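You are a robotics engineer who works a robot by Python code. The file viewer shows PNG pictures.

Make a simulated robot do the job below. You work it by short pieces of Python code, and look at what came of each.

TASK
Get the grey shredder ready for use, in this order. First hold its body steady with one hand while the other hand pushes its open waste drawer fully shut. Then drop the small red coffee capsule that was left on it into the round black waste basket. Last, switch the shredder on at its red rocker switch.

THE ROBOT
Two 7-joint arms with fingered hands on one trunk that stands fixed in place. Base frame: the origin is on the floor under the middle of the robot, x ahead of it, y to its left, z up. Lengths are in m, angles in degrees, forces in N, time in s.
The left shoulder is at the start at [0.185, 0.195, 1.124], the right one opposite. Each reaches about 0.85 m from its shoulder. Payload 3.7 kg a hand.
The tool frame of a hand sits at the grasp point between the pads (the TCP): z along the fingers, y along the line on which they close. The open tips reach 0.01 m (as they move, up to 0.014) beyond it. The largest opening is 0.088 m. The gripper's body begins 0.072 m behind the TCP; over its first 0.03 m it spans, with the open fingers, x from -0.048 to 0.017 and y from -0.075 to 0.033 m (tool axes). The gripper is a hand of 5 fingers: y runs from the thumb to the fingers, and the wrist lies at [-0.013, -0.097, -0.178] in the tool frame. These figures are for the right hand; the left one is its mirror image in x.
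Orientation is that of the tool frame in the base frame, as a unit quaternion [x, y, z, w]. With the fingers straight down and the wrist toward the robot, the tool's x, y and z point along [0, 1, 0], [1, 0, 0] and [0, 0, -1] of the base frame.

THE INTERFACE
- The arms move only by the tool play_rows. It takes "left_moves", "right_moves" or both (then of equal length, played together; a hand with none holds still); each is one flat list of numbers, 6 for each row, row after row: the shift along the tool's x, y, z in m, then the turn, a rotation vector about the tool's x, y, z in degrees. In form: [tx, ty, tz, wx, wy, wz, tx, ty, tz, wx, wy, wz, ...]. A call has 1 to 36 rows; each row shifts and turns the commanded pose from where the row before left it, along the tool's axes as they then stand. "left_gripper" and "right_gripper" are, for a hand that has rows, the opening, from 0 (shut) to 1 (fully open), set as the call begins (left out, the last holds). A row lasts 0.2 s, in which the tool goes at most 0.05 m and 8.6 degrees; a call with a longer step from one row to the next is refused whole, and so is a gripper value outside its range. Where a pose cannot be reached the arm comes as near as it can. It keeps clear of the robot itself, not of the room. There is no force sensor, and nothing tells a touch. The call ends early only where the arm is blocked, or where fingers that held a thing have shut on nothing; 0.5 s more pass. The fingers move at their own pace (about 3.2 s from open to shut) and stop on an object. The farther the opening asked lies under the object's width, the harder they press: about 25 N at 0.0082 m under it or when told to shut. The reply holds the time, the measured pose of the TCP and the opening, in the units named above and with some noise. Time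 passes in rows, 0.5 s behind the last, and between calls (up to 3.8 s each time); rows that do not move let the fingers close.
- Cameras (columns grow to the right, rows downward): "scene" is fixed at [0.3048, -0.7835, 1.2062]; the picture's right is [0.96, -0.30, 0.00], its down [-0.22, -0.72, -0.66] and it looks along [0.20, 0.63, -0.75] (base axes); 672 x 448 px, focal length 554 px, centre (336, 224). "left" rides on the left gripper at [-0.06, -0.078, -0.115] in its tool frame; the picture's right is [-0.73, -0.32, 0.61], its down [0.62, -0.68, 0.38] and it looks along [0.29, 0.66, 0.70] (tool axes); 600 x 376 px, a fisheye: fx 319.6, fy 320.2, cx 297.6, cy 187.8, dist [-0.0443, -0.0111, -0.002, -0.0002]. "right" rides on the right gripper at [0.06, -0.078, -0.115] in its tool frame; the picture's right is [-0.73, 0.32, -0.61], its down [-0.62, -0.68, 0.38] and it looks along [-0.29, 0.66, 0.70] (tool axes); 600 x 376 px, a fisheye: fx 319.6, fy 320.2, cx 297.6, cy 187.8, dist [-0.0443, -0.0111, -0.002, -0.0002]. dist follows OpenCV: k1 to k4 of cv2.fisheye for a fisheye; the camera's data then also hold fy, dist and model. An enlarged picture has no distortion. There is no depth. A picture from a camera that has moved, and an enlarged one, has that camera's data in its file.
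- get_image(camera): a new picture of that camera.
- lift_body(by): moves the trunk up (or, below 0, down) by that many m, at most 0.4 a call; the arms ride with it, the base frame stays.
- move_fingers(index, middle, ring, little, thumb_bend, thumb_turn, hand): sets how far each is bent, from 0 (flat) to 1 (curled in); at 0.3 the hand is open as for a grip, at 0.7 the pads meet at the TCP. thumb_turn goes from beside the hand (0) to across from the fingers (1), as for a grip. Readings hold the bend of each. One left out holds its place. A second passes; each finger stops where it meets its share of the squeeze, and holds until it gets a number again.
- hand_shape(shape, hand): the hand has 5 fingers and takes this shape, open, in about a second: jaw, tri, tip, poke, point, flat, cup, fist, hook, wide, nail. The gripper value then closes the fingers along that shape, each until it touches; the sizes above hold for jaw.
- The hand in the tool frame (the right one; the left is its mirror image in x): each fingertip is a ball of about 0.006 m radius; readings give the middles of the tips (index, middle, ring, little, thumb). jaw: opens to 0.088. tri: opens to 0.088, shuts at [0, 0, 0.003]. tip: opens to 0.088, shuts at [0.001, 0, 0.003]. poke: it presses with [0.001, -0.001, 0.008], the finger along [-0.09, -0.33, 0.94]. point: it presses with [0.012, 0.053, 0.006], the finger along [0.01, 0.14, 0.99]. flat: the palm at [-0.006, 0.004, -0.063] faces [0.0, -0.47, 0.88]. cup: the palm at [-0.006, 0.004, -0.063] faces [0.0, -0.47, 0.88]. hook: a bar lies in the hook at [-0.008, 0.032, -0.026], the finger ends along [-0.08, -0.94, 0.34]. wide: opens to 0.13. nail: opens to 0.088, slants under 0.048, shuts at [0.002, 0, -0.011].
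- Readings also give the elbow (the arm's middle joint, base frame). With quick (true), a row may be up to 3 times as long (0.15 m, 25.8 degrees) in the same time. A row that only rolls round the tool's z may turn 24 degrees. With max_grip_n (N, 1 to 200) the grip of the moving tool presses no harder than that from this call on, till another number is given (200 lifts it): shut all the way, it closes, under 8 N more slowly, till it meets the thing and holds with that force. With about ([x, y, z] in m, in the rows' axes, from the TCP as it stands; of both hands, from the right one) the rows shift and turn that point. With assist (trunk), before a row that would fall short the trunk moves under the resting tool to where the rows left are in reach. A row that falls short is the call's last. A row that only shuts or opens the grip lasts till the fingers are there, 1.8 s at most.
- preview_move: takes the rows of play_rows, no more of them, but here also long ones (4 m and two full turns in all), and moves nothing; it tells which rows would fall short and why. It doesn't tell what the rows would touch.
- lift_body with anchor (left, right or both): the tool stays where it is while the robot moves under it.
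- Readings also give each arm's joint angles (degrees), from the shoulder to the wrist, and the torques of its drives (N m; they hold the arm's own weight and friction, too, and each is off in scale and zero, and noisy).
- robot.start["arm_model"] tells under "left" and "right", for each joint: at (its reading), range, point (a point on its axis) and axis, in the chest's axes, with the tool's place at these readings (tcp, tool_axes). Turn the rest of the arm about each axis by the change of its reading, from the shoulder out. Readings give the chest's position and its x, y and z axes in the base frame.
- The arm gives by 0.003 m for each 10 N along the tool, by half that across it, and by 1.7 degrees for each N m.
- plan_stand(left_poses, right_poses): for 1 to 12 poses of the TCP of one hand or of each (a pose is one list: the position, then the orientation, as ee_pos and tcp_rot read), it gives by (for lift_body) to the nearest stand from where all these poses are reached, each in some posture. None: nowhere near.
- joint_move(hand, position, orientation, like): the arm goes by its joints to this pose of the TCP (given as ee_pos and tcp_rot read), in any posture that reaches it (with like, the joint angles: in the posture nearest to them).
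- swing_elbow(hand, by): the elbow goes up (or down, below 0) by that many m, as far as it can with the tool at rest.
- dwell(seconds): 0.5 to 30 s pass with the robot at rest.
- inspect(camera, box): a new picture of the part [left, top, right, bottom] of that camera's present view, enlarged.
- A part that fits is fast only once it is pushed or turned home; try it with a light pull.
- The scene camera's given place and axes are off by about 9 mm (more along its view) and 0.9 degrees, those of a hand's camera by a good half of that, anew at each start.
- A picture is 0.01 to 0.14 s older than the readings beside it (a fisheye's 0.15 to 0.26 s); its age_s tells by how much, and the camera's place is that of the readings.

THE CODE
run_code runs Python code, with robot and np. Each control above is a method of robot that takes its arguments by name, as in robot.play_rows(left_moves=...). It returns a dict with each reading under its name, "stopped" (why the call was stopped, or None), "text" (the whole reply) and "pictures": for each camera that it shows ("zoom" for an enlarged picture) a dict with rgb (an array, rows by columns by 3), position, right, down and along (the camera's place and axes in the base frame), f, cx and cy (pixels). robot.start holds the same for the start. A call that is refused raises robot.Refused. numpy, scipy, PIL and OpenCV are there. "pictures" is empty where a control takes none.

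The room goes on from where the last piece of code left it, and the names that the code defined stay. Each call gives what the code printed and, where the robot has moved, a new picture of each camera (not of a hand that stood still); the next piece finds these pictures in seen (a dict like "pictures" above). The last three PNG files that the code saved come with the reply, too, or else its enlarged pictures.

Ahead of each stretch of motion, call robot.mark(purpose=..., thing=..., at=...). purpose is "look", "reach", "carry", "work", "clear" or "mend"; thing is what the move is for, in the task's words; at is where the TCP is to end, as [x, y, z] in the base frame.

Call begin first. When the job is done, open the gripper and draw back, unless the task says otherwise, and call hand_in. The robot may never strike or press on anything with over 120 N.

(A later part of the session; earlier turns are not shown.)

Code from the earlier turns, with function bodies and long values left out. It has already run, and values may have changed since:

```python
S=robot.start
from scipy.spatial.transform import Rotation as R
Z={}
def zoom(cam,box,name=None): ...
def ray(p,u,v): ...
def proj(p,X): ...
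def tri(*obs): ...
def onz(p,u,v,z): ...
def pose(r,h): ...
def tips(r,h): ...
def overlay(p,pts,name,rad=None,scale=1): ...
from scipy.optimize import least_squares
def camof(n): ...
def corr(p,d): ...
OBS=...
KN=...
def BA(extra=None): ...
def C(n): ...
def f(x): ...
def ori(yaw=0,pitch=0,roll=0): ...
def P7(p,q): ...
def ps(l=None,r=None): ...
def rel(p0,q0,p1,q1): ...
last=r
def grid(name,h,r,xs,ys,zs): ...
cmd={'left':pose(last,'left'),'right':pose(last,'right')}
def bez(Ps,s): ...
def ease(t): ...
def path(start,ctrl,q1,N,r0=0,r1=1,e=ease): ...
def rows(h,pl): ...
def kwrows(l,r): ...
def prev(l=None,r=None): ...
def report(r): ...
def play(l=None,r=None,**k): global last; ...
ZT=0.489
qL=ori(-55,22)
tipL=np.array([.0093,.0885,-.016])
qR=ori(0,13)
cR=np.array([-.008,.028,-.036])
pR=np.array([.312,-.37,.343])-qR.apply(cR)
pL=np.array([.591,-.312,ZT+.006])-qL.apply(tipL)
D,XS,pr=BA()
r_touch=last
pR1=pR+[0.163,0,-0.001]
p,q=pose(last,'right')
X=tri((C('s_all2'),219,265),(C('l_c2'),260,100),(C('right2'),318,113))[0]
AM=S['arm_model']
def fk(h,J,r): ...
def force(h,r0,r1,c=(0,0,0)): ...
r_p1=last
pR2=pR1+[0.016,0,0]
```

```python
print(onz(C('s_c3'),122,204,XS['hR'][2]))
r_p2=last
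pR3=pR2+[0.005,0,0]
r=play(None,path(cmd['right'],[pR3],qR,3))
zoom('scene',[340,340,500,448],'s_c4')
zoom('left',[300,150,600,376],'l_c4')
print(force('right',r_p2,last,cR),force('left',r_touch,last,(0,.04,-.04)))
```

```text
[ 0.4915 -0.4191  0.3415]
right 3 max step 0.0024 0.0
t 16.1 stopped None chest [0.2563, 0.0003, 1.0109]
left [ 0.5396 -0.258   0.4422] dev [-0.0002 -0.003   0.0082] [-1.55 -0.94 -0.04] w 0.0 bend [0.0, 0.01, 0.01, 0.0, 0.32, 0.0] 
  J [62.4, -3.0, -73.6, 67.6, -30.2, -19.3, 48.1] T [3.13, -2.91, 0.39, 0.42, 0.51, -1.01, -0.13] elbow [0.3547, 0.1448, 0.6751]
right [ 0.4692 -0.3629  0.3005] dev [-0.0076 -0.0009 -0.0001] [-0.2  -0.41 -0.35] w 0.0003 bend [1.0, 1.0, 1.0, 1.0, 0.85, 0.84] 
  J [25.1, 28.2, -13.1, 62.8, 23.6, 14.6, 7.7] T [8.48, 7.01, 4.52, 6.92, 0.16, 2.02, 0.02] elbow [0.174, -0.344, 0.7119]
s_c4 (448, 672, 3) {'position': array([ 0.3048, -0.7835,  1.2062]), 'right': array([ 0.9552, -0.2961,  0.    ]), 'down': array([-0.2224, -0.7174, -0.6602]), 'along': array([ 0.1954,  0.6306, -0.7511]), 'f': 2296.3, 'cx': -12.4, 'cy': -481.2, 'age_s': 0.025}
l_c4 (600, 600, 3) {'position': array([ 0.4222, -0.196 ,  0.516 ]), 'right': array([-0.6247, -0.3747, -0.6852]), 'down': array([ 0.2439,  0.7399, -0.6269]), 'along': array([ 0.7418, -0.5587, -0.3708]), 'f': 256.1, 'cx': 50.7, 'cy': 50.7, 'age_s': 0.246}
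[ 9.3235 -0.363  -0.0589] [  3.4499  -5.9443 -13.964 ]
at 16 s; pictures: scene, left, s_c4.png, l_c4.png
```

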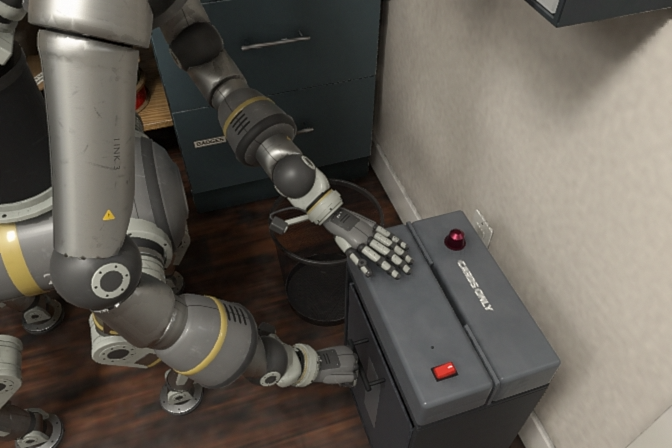

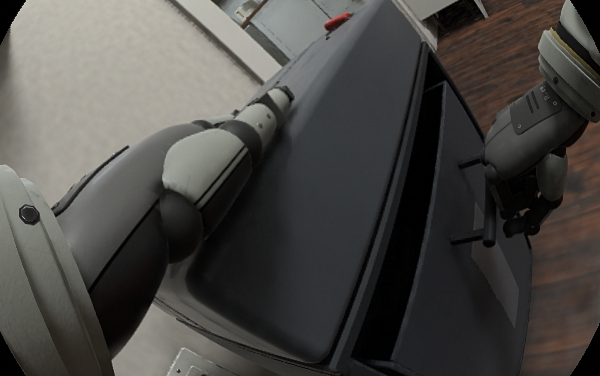

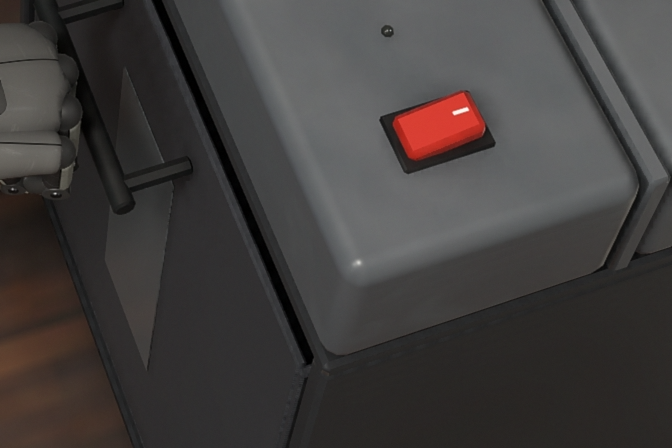

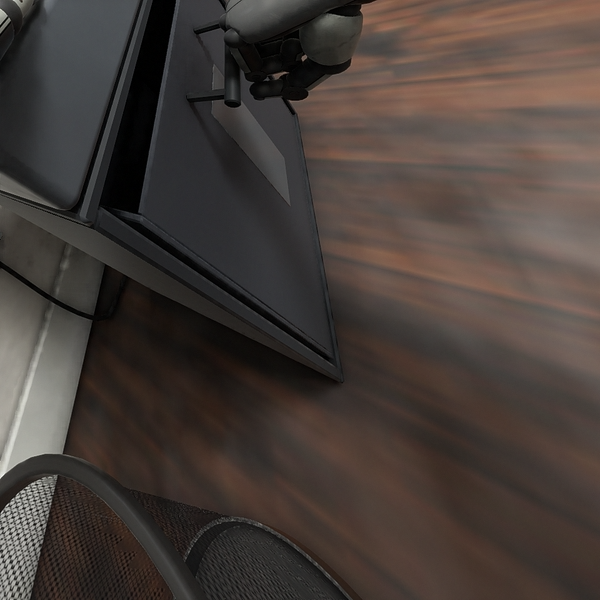

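```python
def simik(h,r,pl):
    J=np.array(r[h+'_joint angles'],float);out=[];rg=np.array(AM[h]['range'])
    for p1,q1 in pl:
        for _ in range(30):
            p,Rm,pt,ax=fk(h,J,r)
            e=np.r_[p1-p,.3*(q1*R.from_matrix(Rm).inv()).as_rotvec()]
            Jm=np.c_[np.cross(ax,p-pt),.3*ax].T
            J=np.clip(J+np.degrees(Jm.T@np.linalg.solve(Jm@Jm.T+1e-4*np.eye(6),e))*.5,rg[:,0],rg[:,1])
        out.append((J.copy(),pt[3],pt[5]))
    return out
CAP=np.array([0.691,-0.2805,ZT])
qG=ori(5,0);pH=np.array([CAP[0],CAP[1]+.002,0.56])
prr=path(cmd['right'],[[.385,-.362,.31],[.39,-.365,.68],[.56,-.31,.61],pH],qG,20,.1,.9)
pPark=np.array([.47,.15,.56]);qPark=ori(-5,10)
pl=[cmd['left']]*3+path(cmd['left'],[pL+[0,0,.12],[.50,-.08,.58],pPark],qPark,14,.15,1);pl+=[pl[-1]]*3
for a,b,c,d in zip(prr,pl,simik('left',last,pl),simik('right',last,prr)): print(a[0],b[0],'Lelbow',c[1],'Relbow',d[1])
print(c[0],d[0])
prev(pl,prr)
zoom('left',[330,290,450,376],'l_c5');zoom('right',[190,300,330,376],'r_c5')
```

```text
[ 0.473  -0.362   0.3013] [ 0.5398 -0.255   0.434 ] Lelbow [0.3586 0.1483 0.6771] Relbow [ 0.1767 -0.3488  0.7142]
[ 0.4628 -0.362   0.3055] [ 0.5398 -0.255   0.434 ] Lelbow [0.3586 0.1483 0.6771] Relbow [ 0.1662 -0.3497  0.7184]
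[ 0.4501 -0.362   0.3174] [ 0.5398 -0.255   0.434 ] Lelbow [0.3586 0.1483 0.6771] Relbow [ 0.1482 -0.3521  0.7272]
[ 0.4386 -0.3618  0.3373] [ 0.5397 -0.2549  0.441 ] Lelbow [0.3617 0.1524 0.6774] Relbow [ 0.1262 -0.3556  0.7404]
[ 0.4299 -0.3612  0.3637] [ 0.5392 -0.2525  0.4603] Lelbow [0.3693 0.1641 0.6783] Relbow [ 0.1038 -0.3591  0.7567]
[ 0.4249 -0.3601  0.3952] [ 0.537  -0.2424  0.4884] Lelbow [0.3752 0.183  0.6789] Relbow [ 0.0833 -0.3623  0.7746]
[ 0.4241 -0.3582  0.4302] [ 0.5319 -0.2185  0.5177] Lelbow [0.3719 0.209  0.6779] Relbow [ 0.0666 -0.3655  0.7925]
[ 0.4282 -0.3552  0.4673] [ 0.5243 -0.1811  0.5405] Lelbow [0.3586 0.2408 0.6769] Relbow [ 0.0549 -0.3694  0.8084]
[ 0.4385 -0.3509  0.5047] [ 0.5155 -0.1355  0.5552] Lelbow [0.3381 0.2751 0.6785] Relbow [ 0.0502 -0.375   0.8194]
[ 0.4562 -0.3447  0.5398] [ 0.5065 -0.086   0.5633] Lelbow [0.3139 0.3098 0.6849] Relbow [ 0.0552 -0.383   0.8217]
[ 0.4823 -0.3364  0.5686] [ 0.4978 -0.036   0.5669] Lelbow [0.2895 0.3434 0.6968] Relbow [ 0.0735 -0.3939  0.8125]
[ 0.5152 -0.3264  0.5867] [0.4899 0.0122 0.5674] Lelbow [0.2679 0.3743 0.7135] Relbow [ 0.1062 -0.4054  0.7943]
[ 0.5505 -0.3162  0.5935] [0.4831 0.0563 0.5663] Lelbow [0.251 0.401 0.733] Relbow [ 0.1467 -0.413   0.7746]
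[ 0.5842 -0.3066  0.5919] [0.4776 0.0942 0.5642] Lelbow [0.2394 0.4226 0.7526] Relbow [ 0.1862 -0.4136  0.7575]
[ 0.6144 -0.2983  0.586 ] [0.4735 0.1238 0.5621] Lelbow [0.2326 0.4383 0.7693] Relbow [ 0.2203 -0.4086  0.7439]
[ 0.6403 -0.2913  0.5785] [0.4709 0.1431 0.5606] Lelbow [0.2293 0.448  0.7807] Relbow [ 0.2482 -0.4008  0.7337]
[ 0.6615 -0.2858  0.5711] [0.47 0.15 0.56] Lelbow [0.2284 0.4513 0.7849] Relbow [ 0.2699 -0.3926  0.7267]
[ 0.6774 -0.2818  0.5652] [0.47 0.15 0.56] Lelbow [0.2284 0.4513 0.7849] Relbow [ 0.2853 -0.3856  0.7221]
[ 0.6875 -0.2794  0.5613] [0.47 0.15 0.56] Lelbow [0.2284 0.4513 0.7849] Relbow [ 0.2947 -0.3809  0.7196]
[ 0.691  -0.2785  0.56  ] [0.47 0.15 0.56] Lelbow [0.2284 0.4513 0.7849] Relbow [ 0.298  -0.3792  0.7188]
[ 33.6604  54.3734 -55.2848 137.615  -32.6785 -65.9496  76.499 ] [ 49.061   34.5644 -10.3129 107.1275  25.4196 -62.1874  14.7356]
left 20 max step 0.0509 6.42
right 20 max step 0.0398 1.3
every row is in reach
left fingertips at the last pose, as now bent (base frame): [[0.544, 0.133, 0.593], [0.556, 0.151, 0.591], [0.55, 0.169, 0.593], [0.533, 0.19, 0.602], [0.508, 0.112, 0.606]]
right fingertips at the last pose, as now bent (base frame): [[0.684, -0.274, 0.609], [0.683, -0.288, 0.61], [0.683, -0.301, 0.612], [0.684, -0.311, 0.616], [0.703, -0.261, 0.576]]
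l_c5 (600, 600, 3) {'position': array([ 0.4222, -0.196 ,  0.516 ]), 'right': array([-0.6247, -0.3747, -0.6852]), 'down': array([ 0.2439,  0.7399, -0.6269]), 'along': array([ 0.7418, -0.5587, -0.3708]), 'f': 1155.8, 'cx': -122.6, 'cy': -338.1, 'age_s': 0.246}
r_c5 (600, 600, 3) {'position': array([ 0.3666, -0.3006,  0.3926]), 'right': array([ 0.1701, -0.7248,  0.6676]), 'down': array([-0.5772, -0.6223, -0.5288]), 'along': array([ 0.7987, -0.2954, -0.5242]), 'f': 1128.6, 'cx': 466.7, 'cy': -316.1, 'age_s': 0.219}
at 16 s; pictures: scene, l_c5.png, r_c5.png
```

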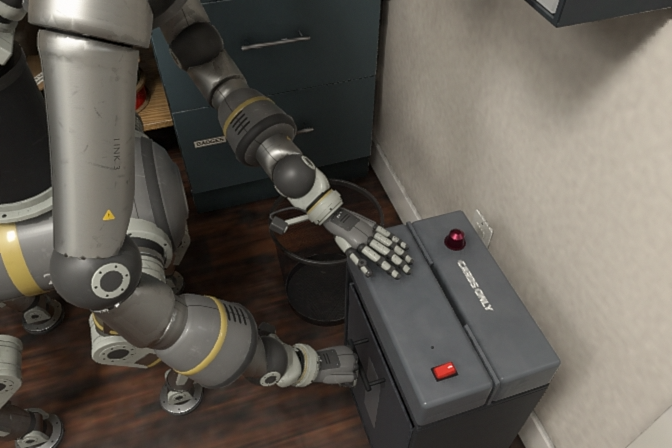

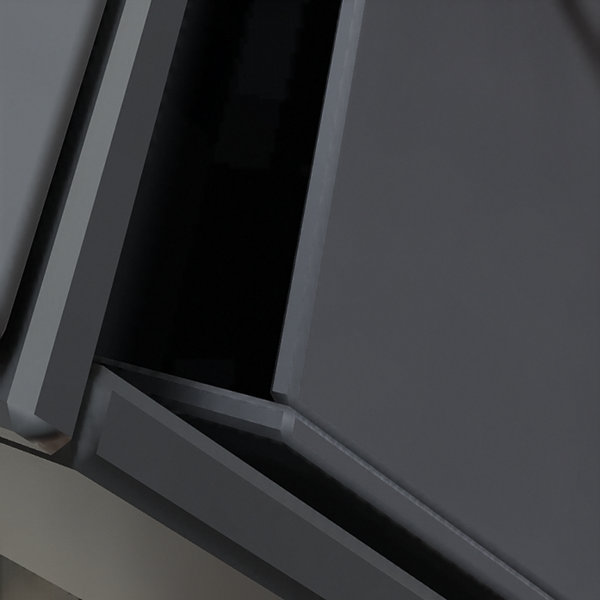

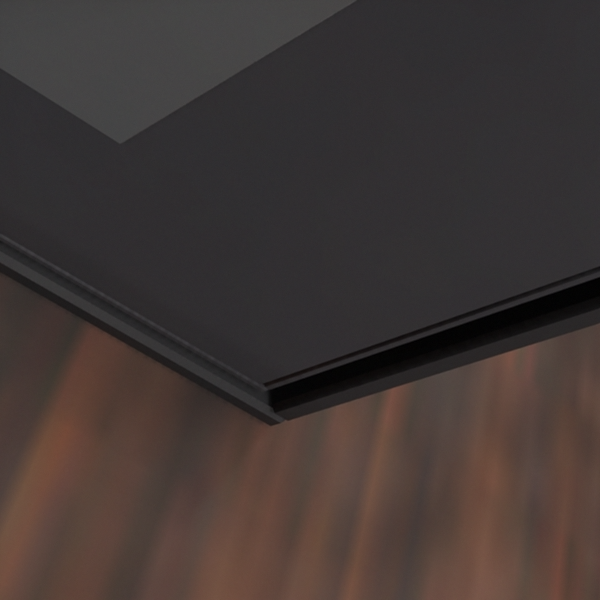

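```python
r00={'left_joint angles':[13.6,1.7,-69.9,136.4,-63.3,-89.3,42.0],'right_joint angles':[-48.5,32.5,45.5,143.8,42.2,-21.3,12.1],'chest axes':last['chest axes'],'chest position':last['chest position']}
t=path((np.array([.36,-.06,.654]),ori()),[[.46,-.16,.62],pL+[0,0,.10],pL+[0,0,-.004]],qL,16,0,.85)
print('check L',simik('left',r00,t)[-1],r_touch['left_joint angles'])
t=path((np.array([.35,-.38,.654]),ori()),[[.29,-.375,.55],pR+[-.012,0,.12],pR],qR,18)
print('check R',simik('right',r00,t)[-1],r_touch['right_joint angles'])
for pP,y,pi in [([.62,.15,.54],-5,22),([.66,.15,.55],-5,28),([.66,.15,.55],0,35),([.66,.14,.60],0,40),([.64,.15,.52],10,28),([.64,.15,.52],-20,28),([.66,.12,.62],-10,45)]:
    pP=np.array(pP);t=path(cmd['left'],[pL+[0,0,.11],[.60,-.08,pP[2]+.01],pP],ori(y,pi),15,.15,1)
    s=simik('left',last,t);print(pP,y,pi,s[-1])
t=path((pH,qG),[[.66,-.2,.6],[.55,0.015,.6],[.552,.015,.33]],ori(50,0),15)
r01=dict(last);r01['right_joint angles']=d[0]
for a,b in zip(t,simik('right',r01,t)): print(a[0],b[1],b[2])
```

```text
check L (array([ 57.4048,  -4.6435, -65.1032,  68.9939, -17.5037, -19.4817,
        26.442 ]), array([0.3287, 0.1411, 0.6713]), array([ 0.4603, -0.1197,  0.5716])) [60.6, -3.4, -70.6, 68.9, -23.5, -20.3, 38.4]
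check R (array([  7.7057,  27.2781, -12.2671,  60.7948,  24.308 ,  33.0047,
         6.2468]), array([ 0.0932, -0.3416,  0.7529]), array([ 0.1583, -0.3746,  0.4531])) [7.4, 26.8, -11.7, 60.9, 23.6, 32.8, 6.3]
[0.62 0.15 0.54] -5 22 (array([ 45.2199,  43.1318, -46.1691, 118.0097, -30.4663, -49.9491,
        72.5771]), array([0.272 , 0.4069, 0.737 ]), array([0.4653, 0.1761, 0.6686]))
[0.66 0.15 0.55] -5 28 (array([ 46.8705,  39.6348, -42.9703, 113.369 , -34.9859, -44.6347,
        73.6036]), array([0.2802, 0.3917, 0.7255]), array([0.4927, 0.1772, 0.6615]))
[0.66 0.15 0.55] 0 35 (array([ 41.2006,  33.1681, -38.4181, 110.6946, -51.4451, -43.4801,
        81.2068]), array([0.2522, 0.3616, 0.7063]), array([0.4787, 0.1625, 0.6401]))
[0.66 0.14 0.6 ] 0 40 (array([ 41.905 ,  35.0138, -40.0561, 117.8747, -53.3394, -48.1163,
        80.4618]), array([0.2559, 0.3703, 0.7113]), array([0.4715, 0.1525, 0.6739]))
[0.64 0.15 0.52] 10 28 (array([ 41.0061,  28.6324, -40.2325, 109.0118, -48.0695, -54.962 ,
        79.6777]), array([0.2489, 0.3376, 0.694 ]), array([0.4714, 0.133 , 0.6315]))
[0.64 0.15 0.52] -20 28 (array([ 43.5998,  43.31  , -40.7417, 108.2851, -34.911 , -24.1799,
        71.2495]), array([0.2669, 0.4092, 0.7389]), array([0.4855, 0.2196, 0.6315]))
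[0.66 0.12 0.62] -10 45 (array([ 40.0673,  36.0873, -37.216 , 118.8423, -57.5151, -35.817 ,
        82.1873]), array([0.2484, 0.3765, 0.7157]), array([0.4709, 0.1661, 0.6772]))
[ 0.6889 -0.2733  0.5625] [ 0.2973 -0.3788  0.7184] [ 0.5936 -0.2953  0.7403]
[ 0.6826 -0.2583  0.5684] [ 0.2955 -0.377   0.7171] [ 0.588  -0.2829  0.7462]
[ 0.6721 -0.2345  0.5746] [ 0.2927 -0.3729  0.7142] [ 0.5786 -0.2633  0.7525]
[ 0.6578 -0.2035  0.5787] [ 0.2892 -0.3653  0.7092] [ 0.5661 -0.2374  0.7565]
[ 0.6405 -0.1669  0.5781] [ 0.285  -0.3536  0.7024] [ 0.5512 -0.2068  0.7559]
[ 0.6213 -0.1273  0.5705] [ 0.2797 -0.3381  0.6943] [ 0.5352 -0.1735  0.7483]
[ 0.6019 -0.0876  0.5538] [ 0.2731 -0.3205  0.6864] [ 0.5196 -0.1403  0.7316]
[ 0.5843 -0.0518  0.5269] [ 0.2668 -0.3039  0.6801] [ 0.5063 -0.1108  0.7048]
[ 0.5704 -0.0236  0.4917] [ 0.264  -0.2905  0.6758] [ 0.4972 -0.0884  0.6696]
[ 0.561  -0.0044  0.4525] [ 0.2671 -0.2807  0.673 ] [ 0.4927 -0.0744  0.6303]
[0.5556 0.0067 0.414 ] [ 0.2759 -0.2731  0.6711] [ 0.4921 -0.0676  0.5918]
[0.553  0.0123 0.3801] [ 0.2884 -0.2667  0.6701] [ 0.4938 -0.0655  0.5579]
[0.5521 0.0144 0.3534] [ 0.3015 -0.261   0.67  ] [ 0.4963 -0.0659  0.5313]
[0.552  0.015  0.3361] [ 0.3119 -0.2567  0.6703] [ 0.4985 -0.0669  0.514 ]
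[0.552 0.015 0.33 ] [ 0.316  -0.2549  0.6705] [ 0.4993 -0.0674  0.5078]
at 16 s; pictures: none, as the robot has not moved
```

```python
print('cab floor',onz(C('r_bask'),316,181,0),onz(C('r_bask'),0,256,0),onz(C('scene0'),368,176,0),onz(C('scene0'),196,215,0))
print('cab corner',tri((C('r_bask'),316,137),(C('scene0'),371,156)))
rs=simik('right',r01,t)
Rp=np.array([a*(1-u)+b*u for s_,tt in zip(rs,t) for a,b in ((s_[1],s_[2]),(s_[2],tt[0])) for u in np.linspace(0,1,5)])
import itertools
res=[]
for x,y,z,yw,pi,ro in itertools.product([.55,.64],[.16,.22],[.5,.62,.74],[20,40],[28,50],[0,-40]):
    pP=np.array([x,y,z]);q=ori(yw,pi,ro);tt=path(cmd['left'],[pL+[0,0,.11],[.57,-.08,max(z,.55)],pP],q,6,.15,1)
    s=simik('left',last,tt);e=s[-1][1];w=s[-1][2]
    Lp=np.array([a*(1-u)+b*u for a,b in ((e,w),(w,pP+q.apply(tipL))) for u in np.linspace(0,1,6)])
    dist=np.linalg.norm(Lp[:,None]-Rp[None],axis=2).min()
    res.append((max(a[1][1] for a in s),dist,x,y,z,yw,pi,ro,e,w,s[-1][0].round()))
for a in sorted(res,key=lambda a:-a[1]):
    if a[0]<.285 and a[1]>.14: print(np.round(a[:8],3),*a[8:])
```

```text
cab floor [0.8075 0.4014 0.    ] [0.4714 0.4002 0.    ] [0.8093 0.3967 0.    ] [0.265 0.395 0.   ]
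cab corner (array([0.8123, 0.3903, 0.0897]), [0.0008, 0.0008])
[ 0.261  0.233  0.55   0.16   0.74  40.    28.     0.   ] [0.2655 0.2614 0.6681] [0.4185 0.0562 0.8407] [  45.   15.  -47.  144.  -64. -110.   52.]
[ 0.25   0.226  0.64   0.16   0.74  40.    28.     0.   ] [0.3365 0.2503 0.673 ] [0.5025 0.061  0.8515] [  57.   13.  -39.  134.  -52. -107.   52.]
[ 0.282  0.202  0.55   0.16   0.74  40.    50.     0.   ] [0.2261 0.282  0.6759] [0.3899 0.042  0.7801] [ 38.  19. -52. 137. -87. -97.  65.]
[ 0.281  0.183  0.55   0.16   0.62  40.    28.     0.   ] [0.2003 0.2791 0.6796] [0.4125 0.061  0.7315] [ 33.  18. -43. 129. -63. -93.  74.]
[ 0.262  0.172  0.64   0.16   0.74  40.    50.     0.   ] [0.2939 0.262  0.6692] [0.4799 0.042  0.7801] [ 50.  15. -44. 127. -75. -92.  64.]
[ 0.272  0.162  0.64   0.16   0.62  40.    28.     0.   ] [0.2746 0.2592 0.6677] [0.5025 0.061  0.7315] [ 46.  14. -38. 119. -54. -90.  71.]
[ 0.275  0.158  0.55   0.16   0.62  40.    50.     0.   ] [0.185  0.2719 0.6815] [0.3899 0.042  0.6601] [ 31.  17. -46. 117. -89. -88.  88.]
[ 0.274  0.153  0.55   0.16   0.5   40.    28.     0.   ] [0.1849 0.2584 0.6786] [0.4125 0.061  0.6115] [ 30.  14. -39. 107. -67. -79.  93.]
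[ 0.261  0.146  0.55   0.16   0.5   40.    50.     0.   ] [0.1898 0.2355 0.6736] [0.3899 0.042  0.5401] [ 31.  10. -41.  90. -94. -83. 110.]
[ 0.284  0.144  0.64   0.22   0.5   40.    50.     0.   ] [0.2436 0.2542 0.6677] [0.4799 0.102  0.5401] [ 40.  13. -34.  86. -86. -73. 109.]
at 16 s; pictures: none, as the robot has not moved
```

```python
res=[]
for x,y,z,yw,pi,ro in itertools.product([.57,.62],[.06,.11],[.68,.74],[10,25],[22,32],[0]):
    pP=np.array([x,y,z]);q=ori(yw,pi,ro);tt=path(cmd['left'],[pL+[0,0,.13],[.57,-.10,z-.05],pP],q,8,.1,1)
    s=simik('left',last,tt);e=s[-1][1];w=s[-1][2]
    Lp=np.array([a*(1-u)+b*u for a,b in ((e,w),(w,pP+q.apply(tipL))) for u in np.linspace(0,1,6)])
    dist=np.linalg.norm(Lp[:,None]-Rp[None],axis=2).min();dc=np.linalg.norm(pP+q.apply([-.06,-.078,-.115])-Rp,axis=1).min()
    res.append((max(a[1][1] for a in s),dist,dc,x,y,z,yw,pi,e,w,s[-1][0].round()))
for a in sorted(res,key=lambda a:-a[1]):
    if a[0]<.285 and a[1]>.16: print(np.round(a[:8],3),*a[8:])
```

```text
[ 0.242  0.236  0.166  0.62   0.11   0.74  25.    22.   ] [0.3278 0.2417 0.6699] [0.473  0.0553 0.8686] [  56.   11.  -41.  140.  -42. -105.   46.]
[ 0.246  0.231  0.164  0.57   0.11   0.74  25.    22.   ] [0.2884 0.2455 0.6658] [0.4297 0.0501 0.8586] [  49.   12.  -47.  144.  -50. -107.   45.]
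[ 0.256  0.225  0.147  0.57   0.11   0.74  25.    32.   ] [0.2565 0.2557 0.6672] [0.4055 0.0462 0.8382] [ 44.  14. -50. 144. -62. -96.  50.]
[ 0.251  0.22   0.146  0.62   0.06   0.74  10.    22.   ] [0.3411 0.2511 0.6741] [0.4638 0.0452 0.8686] [  58.   13.  -47.  140.  -34. -100.   44.]
[ 0.249  0.214  0.147  0.62   0.11   0.74  25.    32.   ] [0.2974 0.2487 0.667 ] [0.4549 0.0468 0.8395] [ 50.  13. -45. 138. -54. -95.  49.]
[ 0.253  0.21   0.151  0.57   0.06   0.74  10.    22.   ] [0.3034 0.2528 0.6683] [0.4201 0.0399 0.8589] [  52.   14.  -52.  144.  -42. -102.   43.]
[ 0.27   0.206  0.13   0.57   0.11   0.68  25.    22.   ] [0.2489 0.2695 0.6705] [0.423  0.0552 0.8086] [ 42.  17. -46. 139. -50. -96.  56.]
[ 0.261  0.205  0.128  0.62   0.06   0.74  10.    32.   ] [0.308  0.2612 0.6703] [0.4442 0.0417 0.8395] [ 53.  15. -49. 139. -45. -89.  47.]
[ 0.266  0.205  0.138  0.57   0.06   0.74  10.    32.   ] [0.268  0.2662 0.6691] [0.3958 0.04   0.836 ] [ 46.  17. -55. 144. -54. -90.  48.]
[ 0.198  0.203  0.132  0.57   0.06   0.74  25.    22.   ] [0.2884 0.1911 0.6621] [0.423  0.0053 0.8686] [  49.    3.  -52.  140.  -58. -106.   44.]
[ 0.199  0.2    0.131  0.62   0.06   0.74  25.    22.   ] [0.328  0.1884 0.6668] [0.473  0.0053 0.8686] [  56.    3.  -46.  134.  -50. -104.   44.]
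[ 0.261  0.199  0.133  0.62   0.11   0.68  25.    22.   ] [0.2905 0.2613 0.6688] [0.473  0.0552 0.8086] [ 49.  15. -42. 133. -43. -95.  55.]
[ 0.273  0.192  0.114  0.57   0.11   0.68  25.    32.   ] [0.2237 0.2735 0.674 ] [0.4049 0.0468 0.7795] [ 38.  17. -48. 136. -63. -88.  61.]
[ 0.202  0.189  0.114  0.57   0.06   0.74  25.    32.   ] [0.2578 0.202  0.6618] [ 0.4049 -0.0032  0.8395] [ 44.   5. -55. 138. -68. -96.  48.]
[ 0.273  0.186  0.106  0.62   0.06   0.68  10.    22.   ] [0.3056 0.2727 0.6726] [0.4638 0.0452 0.8086] [ 52.  17. -47. 133. -36. -89.  52.]
[ 0.279  0.183  0.113  0.57   0.06   0.68  10.    22.   ] [0.2657 0.2792 0.6722] [0.4138 0.0452 0.8086] [ 45.  19. -52. 139. -43. -90.  52.]
[ 0.202  0.18   0.113  0.62   0.06   0.74  25.    32.   ] [0.2986 0.1959 0.6628] [ 0.4549 -0.0032  0.8395] [ 51.   4. -49. 133. -61. -95.  48.]
[ 0.263  0.179  0.117  0.62   0.11   0.68  25.    32.   ] [0.2645 0.263  0.6685] [0.4549 0.0468 0.7795] [ 45.  15. -44. 131. -56. -86.  60.]
[ 0.277  0.172  0.095  0.62   0.06   0.68  10.    32.   ] [0.2756 0.2767 0.6716] [0.4441 0.0417 0.7795] [ 47.  18. -49. 132. -49. -79.  56.]
[ 0.218  0.166  0.087  0.57   0.06   0.68  25.    22.   ] [0.2506 0.2157 0.6626] [0.423  0.0053 0.8086] [ 43.   8. -50. 134. -57. -96.  54.]
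at 16 s; pictures: none, as the robot has not moved
```

```python
pPark=np.array([.60,.09,.71]);qPark=ori(20,22)
pl=[cmd['left']]*2+path(cmd['left'],[pL+[0,0,.13],[.57,-.10,.66],pPark],qPark,17,.1,1);pl+=[pl[-1]]*1
tx=robot.preview_move(**kwrows(pl,prr))['text'];print(tx)
if tx.startswith('every row'):
    robot.mark(purpose='reach',thing='red coffee capsule (right hand; the left lets go of the shredder)',at=[float(a) for a in pH])
    r=play(pl,prr)
    if not r['stopped']:
        last=robot.hand_shape(shape='tri',hand='right');report(last);print(last['right_fingertips'])
        zoom('scene',[400,160,520,270],'s_h1')
        zoom('right',[190,140,370,330],'r_h1')
```

```text
left 20 max step 0.0422 7.34
right 20 max step 0.0398 1.3
every row is in reach
left fingertips at the last pose, as now bent (base frame): [[0.667, 0.103, 0.758], [0.669, 0.124, 0.758], [0.656, 0.138, 0.759], [0.63, 0.149, 0.763], [0.64, 0.067, 0.764]]
right fingertips at the last pose, as now bent (base frame): [[0.684, -0.274, 0.609], [0.683, -0.288, 0.61], [0.683, -0.301, 0.612], [0.684, -0.311, 0.616], [0.703, -0.261, 0.576]]
left 20 max step 0.0422 7.34
right 20 max step 0.0398 1.3
t 20.4 stopped None chest [0.2571, -0.0002, 1.0111]
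left [0.5985 0.0877 0.7093] dev [-0.0015 -0.0023 -0.0007] [-0.29  0.26  0.03] w 0.0 bend [0.0, 0.0, 0.01, 0.0, 0.32, 0.0] 
  J [50.9, 15.0, -46.8, 139.3, -42.8, -99.7, 50.9] T [4.77, -0.76, 1.38, 5.52, -0.66, 0.53, -0.03] elbow [0.2992, 0.261, 0.6694]
right [ 0.6902 -0.2792  0.5592] dev [-0.0008 -0.0007 -0.0008] [ 0.25 -0.23 -0.22] w 0.0003 bend [1.0, 1.0, 1.0, 1.0, 0.85, 0.84] 
  J [48.3, 33.4, -8.9, 107.3, 25.0, -62.2, 13.7] T [7.51, 6.46, 4.05, 5.82, -0.1, 0.47, 0.01] elbow [0.2965, -0.3729, 0.7163]
t 21.3 stopped None chest [0.2571, -0.0002, 1.0112]
left [0.5984 0.0874 0.7092] dev [-0.0016 -0.0026 -0.0008] [-0.22  0.13 -0.23] w 0.0 bend [0.0, 0.0, 0.01, 0.0, 0.32, 0.0] 
  J [50.9, 15.0, -46.9, 139.2, -42.9, -99.6, 50.9] T [4.93, -0.94, 1.68, 5.82, -0.6, 0.49, -0.02] elbow [0.2992, 0.261, 0.6694]
right [ 0.6897 -0.2794  0.559 ] dev [-0.0013 -0.0009 -0.001 ] [ 0.25 -0.23 -0.38] w 0.0838 bend [0.32, 0.33, 0.96, 0.97, 0.32, 0.95] 
  J [48.2, 33.4, -8.9, 107.4, 25.0, -62.2, 13.7] T [7.86, 7.06, 4.19, 5.86, -0.05, 0.57, 0.0] elbow [0.2965, -0.3729, 0.7163]
[[0.0077, 0.0457, 0.003], [-0.007, 0.0473, 0.0045], [-0.0215, -0.0058, -0.0468], [-0.0297, -0.0071, -0.0532], [0.003, -0.0483, 0.0015]]
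s_h1 (448, 672, 3) {'position': array([ 0.3048, -0.7835,  1.2062]), 'right': array([ 0.9552, -0.2961,  0.    ]), 'down': array([-0.2224, -0.7174, -0.6602]), 'along': array([ 0.1954,  0.6306, -0.7511]), 'f': 2254.6, 'cx': -169.0, 'cy': 260.7, 'age_s': 0.038}
r_h1 (600, 600, 3) {'position': array([ 0.6072, -0.2267,  0.6722]), 'right': array([ 0.3777, -0.6991,  0.6071]), 'down': array([-0.6248, -0.6763, -0.3901]), 'along': array([ 0.6833, -0.232 , -0.6922]), 'f': 904.4, 'cx': 359.8, 'cy': 142.1, 'age_s': 0.231}
at 21 s; pictures: scene, right, left, s_h1.png, r_h1.png
```

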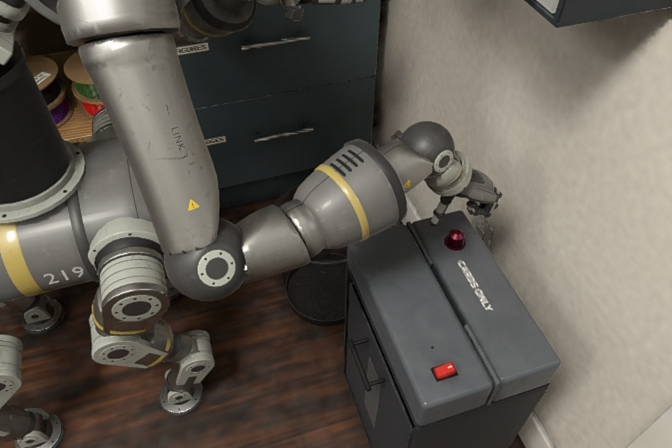

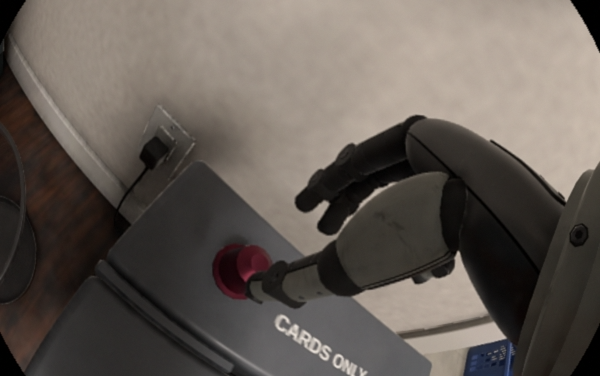

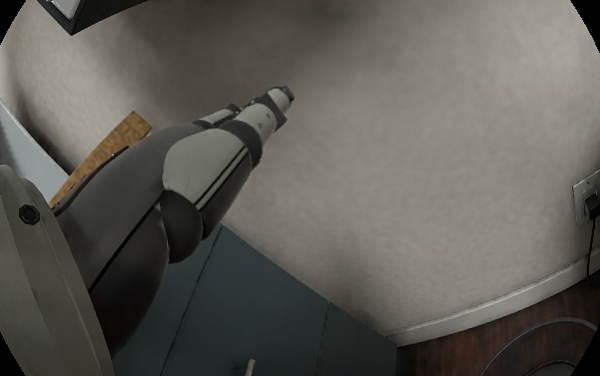

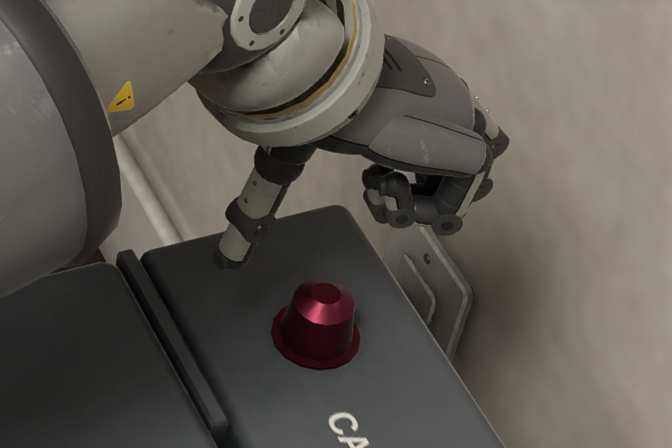

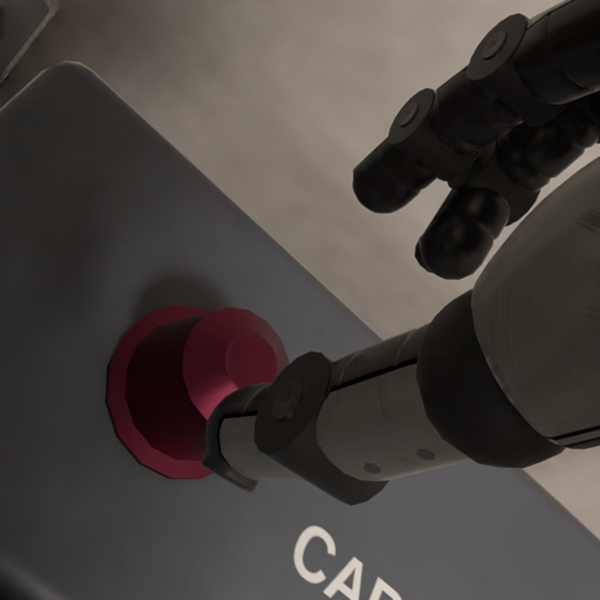

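```python
r_hov=last;t3=tips(last,'right')
print([proj(C('r_h1'),t3[i]) for i in (0,1,4)],proj(C('s_h1'),t3[4]))
print(tri((C('r_h1'),251,360),(C('s_h1'),326,293)))
OBS['captop'].append(('r_h1',251,360))
KN+= [('s_h1',229,254,t3[4]),('r_h1',382,184,t3[0]),('r_h1',448,246,t3[1]),('r_h1',248,433,t3[4])]
Z['right3']=seen['right']
OBS['slotL'].append(('right3',233,369))
D,XS,pr=BA(lambda X:[(X['led'][2]-.4895)/.0015])
rim=[('r_h1',u,v) for u,v in [(107,375),(122,335),(160,309),(110,420),(135,460),(180,479)]]+[('s_cap',u,v) for u,v in [(301,246),(431,258),(372,303),(330,292)]]
s=least_squares(lambda x:[np.linalg.norm(onz(C(n),u,v,x[2])[:2]-x[:2])-x[3] for n,u,v in rim],[.69,-.28,.49,.018]);print(s.x,s.fun)
```

```text
[array([413.0708, 109.0368]), array([461.0196, 153.4374]), array([233.6898, 601.7159])] [227.213  257.8096]
(array([ 0.6916, -0.2797,  0.5178]), [0.0001, 0.0001])
scene [ 0.0058 -0.0037 -0.0069] [0.2319 0.7889 0.474 ]
left [-0.0031 -0.0006  0.0019] [ 0.5847 -0.6173 -0.512 ]
right [-0.004   0.0007 -0.0022] [ 0.2292  0.1091 -0.5988]
led [ 0.5714 -0.4506  0.4908] [0.0011 0.0011 0.0009]
swI [ 0.5788 -0.4908  0.5019] [0.0014 0.0014 0.0017]
captop [ 0.6927 -0.2806  0.5161] [0.0016 0.001  0.0022]
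drFL [ 0.3746 -0.2287  0.3739] [0.0012 0.0011 0.0027]
drFR [ 0.3751 -0.5156  0.3709] [0.0011 0.0018 0.002 ]
hL [ 0.3412 -0.3216  0.3419] [0.0012 0.0008 0.001 ]
hR [ 0.3412 -0.4204  0.3417] [0.0012 0.0012 0.0017]
drBL [ 0.374  -0.2277  0.0204] [0.0018 0.0016 0.0092]
spot [0.5608 0.077  0.0043] [0.0021 0.0024 0.0037]
slotL [ 0.6347 -0.3099  0.4902] [0.0011 0.001  0.0016]
screw [ 0.8453 -0.1504  0.3467] [0.0044 0.0026 0.0048]
cabh [0.619  0.3414 0.2775] [0.0068 0.0139 0.0128]
cost 66.89895454028431
[ 0.6915 -0.2802  0.4906  0.0185] [-0.0001  0.0001 -0.      0.0001  0.0003  0.0001 -0.0004  0.0001 -0.0002
  0.0001]
at 21 s; pictures: none, as the robot has not moved
```

```python
KN=KN[:-4]
import io,contextlib
with contextlib.redirect_stdout(io.StringIO()): D,XS,pr=BA(lambda X:[(X['led'][2]-.4895)/.0015])
pG=np.array([.6925,-.2795,.5085])
robot.mark(purpose='reach',thing='red coffee capsule',at=[float(a) for a in pG])
r=play(None,path(cmd['right'],[pG],qG,6),right_gripper=0.58)
print(tips(r,'right'))
zoom('scene',[410,190,510,270],'s_h2')
zoom('right',[190,140,370,330],'r_h2')
```

```text
right 6 max step 0.0124 0.0
t 22.9 stopped None chest [0.2571, -0.0002, 1.0112]
left [0.5984 0.0874 0.7092] dev [-0.0016 -0.0026 -0.0008] [-0.22  0.13 -0.23] w 0.0 bend [0.0, 0.0, 0.01, 0.0, 0.32, 0.0] 
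  J [50.9, 15.0, -46.9, 139.2, -42.9, -99.6, 50.9] T [4.9, -1.02, 1.69, 5.77, -0.6, 0.49, -0.01] elbow [0.2992, 0.261, 0.6694]
right [ 0.6911 -0.2799  0.5073] dev [-0.0014 -0.0004 -0.0012] [ 0.25 -0.23 -0.38] w 0.0509 bend [0.47, 0.47, 0.95, 0.96, 0.47, 0.99] 
  J [47.9, 30.7, -11.0, 98.9, 23.1, -54.0, 11.4] T [7.43, 5.81, 3.74, 6.03, -0.07, 0.59, -0.03] elbow [0.2932, -0.3631, 0.7058]
[[ 0.7218 -0.2703  0.5045]
 [ 0.7228 -0.2846  0.5043]
 [ 0.6869 -0.302   0.554 ]
 [ 0.6863 -0.3117  0.5595]
 [ 0.6585 -0.2817  0.5041]]
s_h2 (448, 672, 3) {'position': array([ 0.3048, -0.7835,  1.2062]), 'right': array([ 0.9552, -0.2961,  0.    ]), 'down': array([-0.2224, -0.7174, -0.6602]), 'along': array([ 0.1954,  0.6306, -0.7511]), 'f': 3100.0, 'cx': -358.4, 'cy': 190.4, 'age_s': 0.036}
r_h2 (600, 600, 3) {'position': array([ 0.6083, -0.2264,  0.62  ]), 'right': array([ 0.3781, -0.6992,  0.6069]), 'down': array([-0.6263, -0.6759, -0.3884]), 'along': array([ 0.6817, -0.2333, -0.6935]), 'f': 904.4, 'cx': 359.8, 'cy': 142.1, 'age_s': 0.23}
at 23 s; pictures: scene, right, s_h2.png, r_h2.png
```

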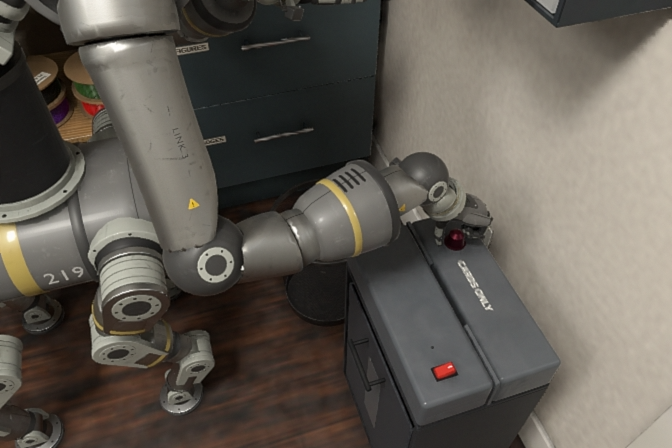

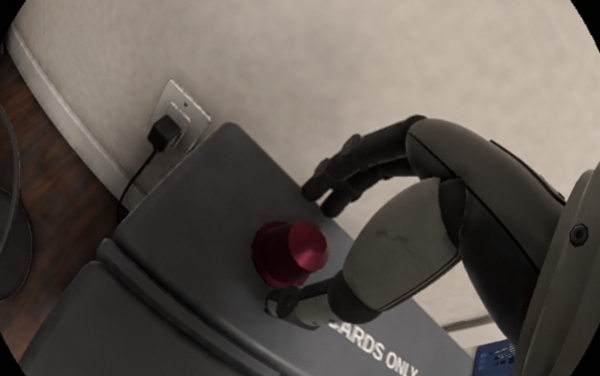

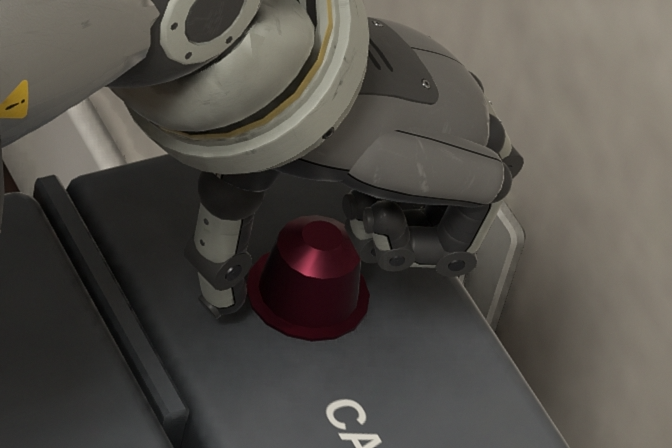

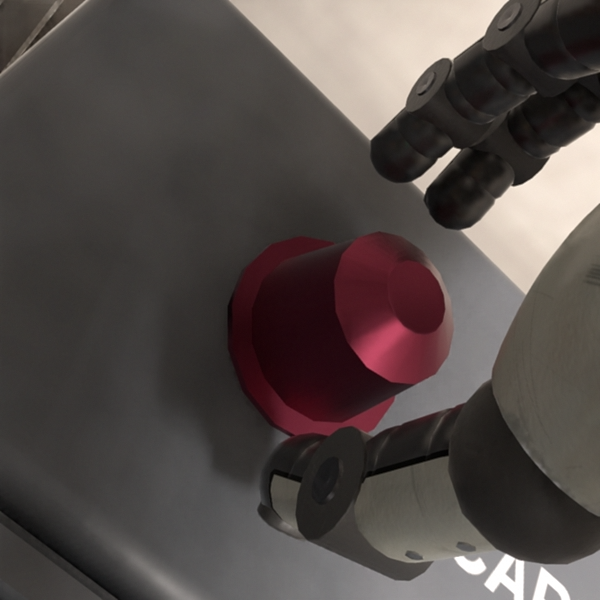

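```python
pG2=pG+[0,0,-.0025]
r=play(None,[(pG2,qG)]*6,right_gripper=0.0,max_grip_n=8)
print(tips(r,'right'))
zoom('right',[190,140,370,330],'r_h3')
```

```text
right 6 max step 0.0025 0.0
t 24.6 stopped None chest [0.257, -0.0002, 1.0112]
left [0.5983 0.0874 0.7092] dev [-0.0017 -0.0026 -0.0008] [-0.22  0.13 -0.23] w 0.0 bend [0.0, 0.0, 0.01, 0.0, 0.32, 0.0] 
  J [50.9, 15.0, -46.9, 139.2, -42.9, -99.6, 50.9] T [5.02, -1.13, 1.72, 5.81, -0.6, 0.5, -0.03] elbow [0.2992, 0.261, 0.6694]
right [ 0.6917 -0.2798  0.5053] dev [-0.0008 -0.0003 -0.0007] [ 0.25 -0.23 -0.38] w 0.0249 bend [0.6, 0.6, 0.97, 0.98, 0.58, 1.0] 
  J [47.8, 30.6, -11.1, 98.6, 23.0, -53.7, 11.3] T [7.54, 6.49, 3.78, 5.85, -0.02, 0.56, -0.03] elbow [0.2932, -0.3631, 0.7058]
[[ 0.7084 -0.2712  0.502 ]
 [ 0.7087 -0.2865  0.5026]
 [ 0.6877 -0.3014  0.5547]
 [ 0.6882 -0.3108  0.559 ]
 [ 0.6717 -0.2822  0.503 ]]
r_h3 (600, 600, 3) {'position': array([ 0.6078, -0.2262,  0.6183]), 'right': array([ 0.3791, -0.6988,  0.6066]), 'down': array([-0.6254, -0.6766, -0.3886]), 'along': array([ 0.682 , -0.2321, -0.6935]), 'f': 904.4, 'cx': 359.8, 'cy': 142.1, 'age_s': 0.245}
at 25 s; pictures: scene, right, r_h3.png
```

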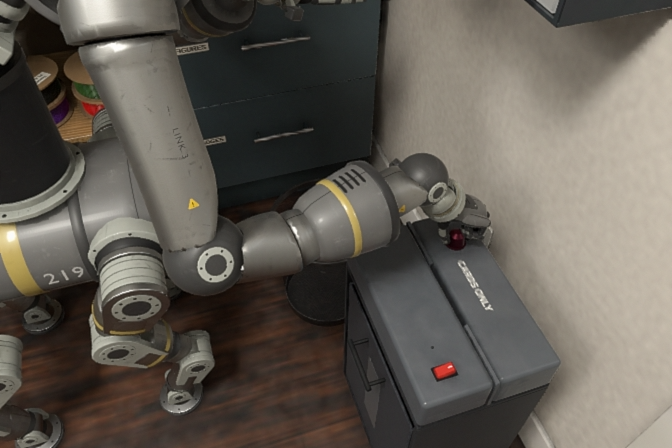

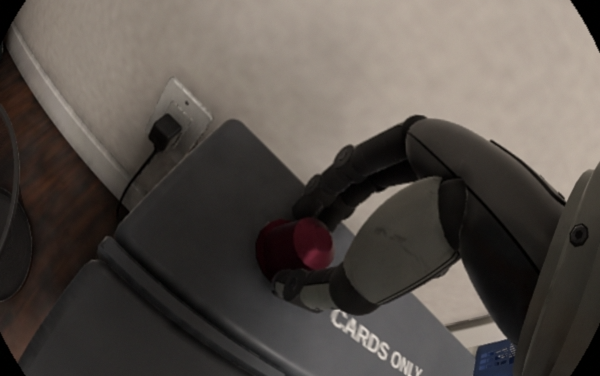

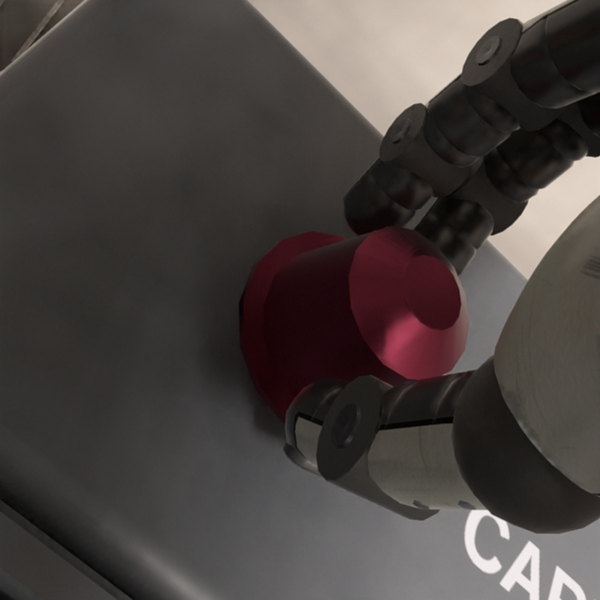

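```python
rim=[('l_bask',u,v) for u,v in [(230,63),(32,270),(240,487),(441,260),(100,117),(370,108),(370,430),(90,430)]]+[('s_bask',u,v) for u,v in [(335,50),(160,180),(320,302),(503,170),(450,85),(220,277)]]+[('r_bask',u,v) for u,v in [(310,217),(188,295),(400,417),(526,340)]]
B=least_squares(f,[.55,.05,.3,.12]).x;print(B)
pB=np.array([B[0],B[1],.315]);qB=ori(50,0)
t=path(cmd['right'],[pG2+[0,0,.11],[.60,-.10,.57],[B[0],B[1],.50],pB],qB,19,.1,.9)
for a in t: print(a[0])
tx=robot.preview_move(**kwrows(None,t))['text'];print(tx)
if tx.startswith('every row'):
    robot.mark(purpose='carry',thing='red coffee capsule to the black waste basket',at=[float(a) for a in pB])
    r=play(None,t)
    zoom('scene',[240,130,420,320],'s_b1')
```

```text
[0.5535 0.0151 0.2848 0.1253]
[ 0.6925 -0.2794  0.51  ]
[ 0.6917 -0.278   0.5215]
[ 0.6885 -0.2716  0.5381]
[ 0.6806 -0.2561  0.5542]
[ 0.6686 -0.232   0.5639]
[ 0.6541 -0.2027  0.5661]
[ 0.6386 -0.1708  0.5618]
[ 0.6227 -0.1377  0.5517]
[ 0.6072 -0.105   0.5362]
[ 0.5929 -0.0741  0.5156]
[ 0.5804 -0.0466  0.4904]
[ 0.5703 -0.024   0.4615]
[ 0.5629 -0.0072  0.4307]
[0.5581 0.0039 0.4003]
[0.5554 0.0103 0.3724]
[0.5541 0.0135 0.3487]
[0.5536 0.0147 0.3306]
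[0.5535 0.015  0.3191]
[0.5535 0.0151 0.315 ]
right 19 max step 0.0398 4.43
every row is in reach
right fingertips at the last pose, as now bent (base frame): [[0.559, 0.033, 0.312], [0.57, 0.023, 0.312], [0.565, -0.003, 0.364], [0.572, -0.009, 0.369], [0.54, 0.0, 0.313]]
right 19 max step 0.0398 4.43
t 28.9 stopped None chest [0.2571, -0.0002, 1.0112]
left [0.5984 0.0874 0.7092] dev [-0.0016 -0.0026 -0.0008] [-0.22  0.13 -0.23] w 0.0 bend [0.0, 0.0, 0.01, 0.0, 0.32, 0.0] 
  J [50.9, 15.0, -46.9, 139.2, -42.9, -99.6, 50.8] T [4.78, -0.84, 1.68, 5.79, -0.58, 0.5, -0.02] elbow [0.2992, 0.261, 0.6694]
right [0.5533 0.0152 0.315 ] dev [-0.0002  0.0001  0.    ] [ 0.11 -0.04 -0.24] w 0.0221 bend [0.6, 0.6, 1.0, 1.0, 0.59, 1.0] 
  J [53.7, 11.7, -50.5, 66.4, 20.4, -23.9, -11.5] T [6.27, -1.85, 1.23, 5.37, 0.05, 0.54, 0.01] elbow [0.3145, -0.2407, 0.67]
s_b1 (448, 672, 3) {'position': array([ 0.3048, -0.7835,  1.2062]), 'right': array([ 0.9552, -0.2961,  0.    ]), 'down': array([-0.2224, -0.7174, -0.6602]), 'along': array([ 0.1954,  0.6306, -0.7511]), 'f': 1305.3, 'cx': 350.1, 'cy': 221.6, 'age_s': 0.048}
at 29 s; pictures: scene, right, s_b1.png
```

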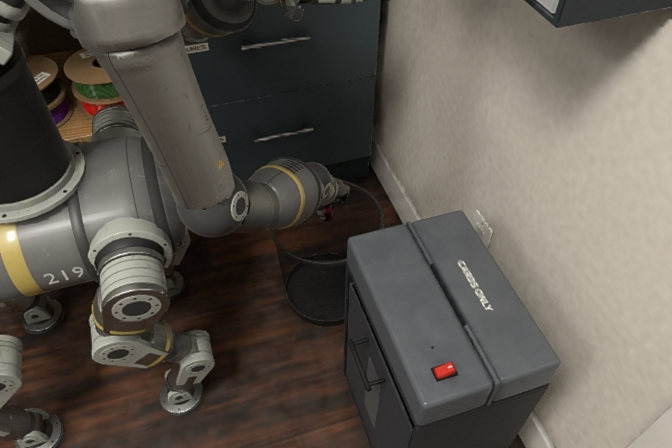

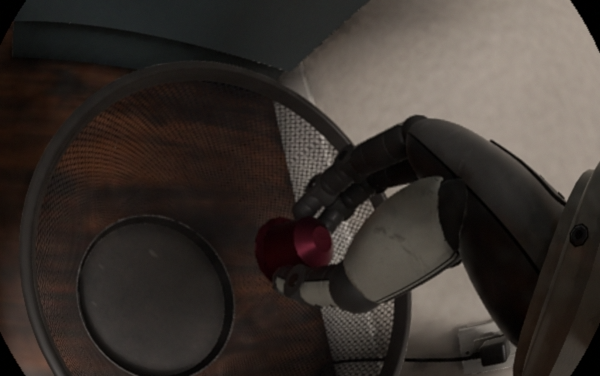

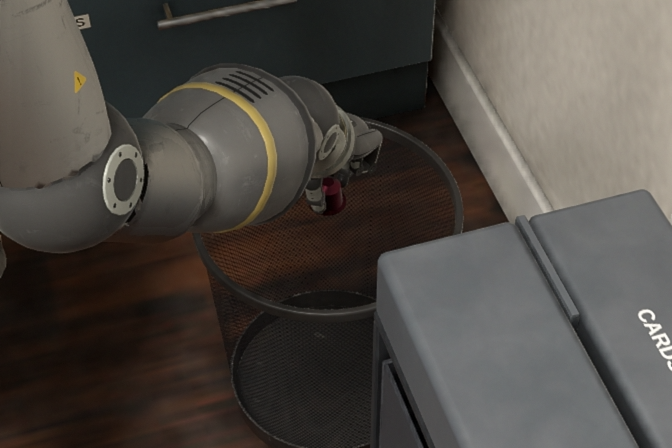

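```python
print('below hand in right cam',proj(corr(seen['right'],D['right']),[pB[0],pB[1],0.01]))
robot.mark(purpose='clear',thing='red coffee capsule: drop it into the waste basket',at=[float(a) for a in pB])
r=play(None,[(pB,qB)]*4,right_gripper=0.62)
zoom('right',[60,200,250,376],'r_b2')
zoom('scene',[260,220,380,335],'s_b2')
```

```text
below hand in right cam [154.6533 300.8102]
right 4 max step 0.0 0.0
t 31.0 stopped None chest [0.2571, -0.0002, 1.0112]
left [0.5984 0.0874 0.7092] dev [-0.0016 -0.0026 -0.0008] [-0.22  0.13 -0.23] w 0.0 bend [0.0, 0.0, 0.01, 0.0, 0.32, 0.0] 
  J [50.9, 15.0, -46.9, 139.2, -42.9, -99.6, 50.8] T [4.98, -1.09, 1.63, 5.77, -0.59, 0.49, -0.02] elbow [0.2992, 0.261, 0.6694]
right [0.5532 0.015  0.3148] dev [-0.0003 -0.0001 -0.0002] [ 0.11 -0.04 -0.24] w 0.0572 bend [0.45, 0.45, 0.95, 0.96, 0.43, 0.99] 
  J [53.6, 11.7, -50.5, 66.3, 20.4, -23.8, -11.5] T [6.32, -1.68, 1.24, 5.51, 0.1, 0.52, -0.01] elbow [0.3164, -0.2393, 0.6669]
r_b2 (600, 600, 3) {'position': array([ 0.4578, -0.0055,  0.4283]), 'right': array([ 0.7616, -0.2258,  0.6075]), 'down': array([ 0.0352, -0.9215, -0.3867]), 'along': array([ 0.6472,  0.3159, -0.6938]), 'f': 550.6, 'cx': 682.5, 'cy': 19.4, 'age_s': 0.223}
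s_b2 (448, 672, 3) {'position': array([ 0.3048, -0.7835,  1.2062]), 'right': array([ 0.9552, -0.2961,  0.    ]), 'down': array([-0.2224, -0.7174, -0.6602]), 'along': array([ 0.1954,  0.6306, -0.7511]), 'f': 2156.5, 'cx': 398.3, 'cy': 15.6, 'age_s': 0.029}
at 31 s; pictures: scene, right, r_b2.png, s_b2.png
```

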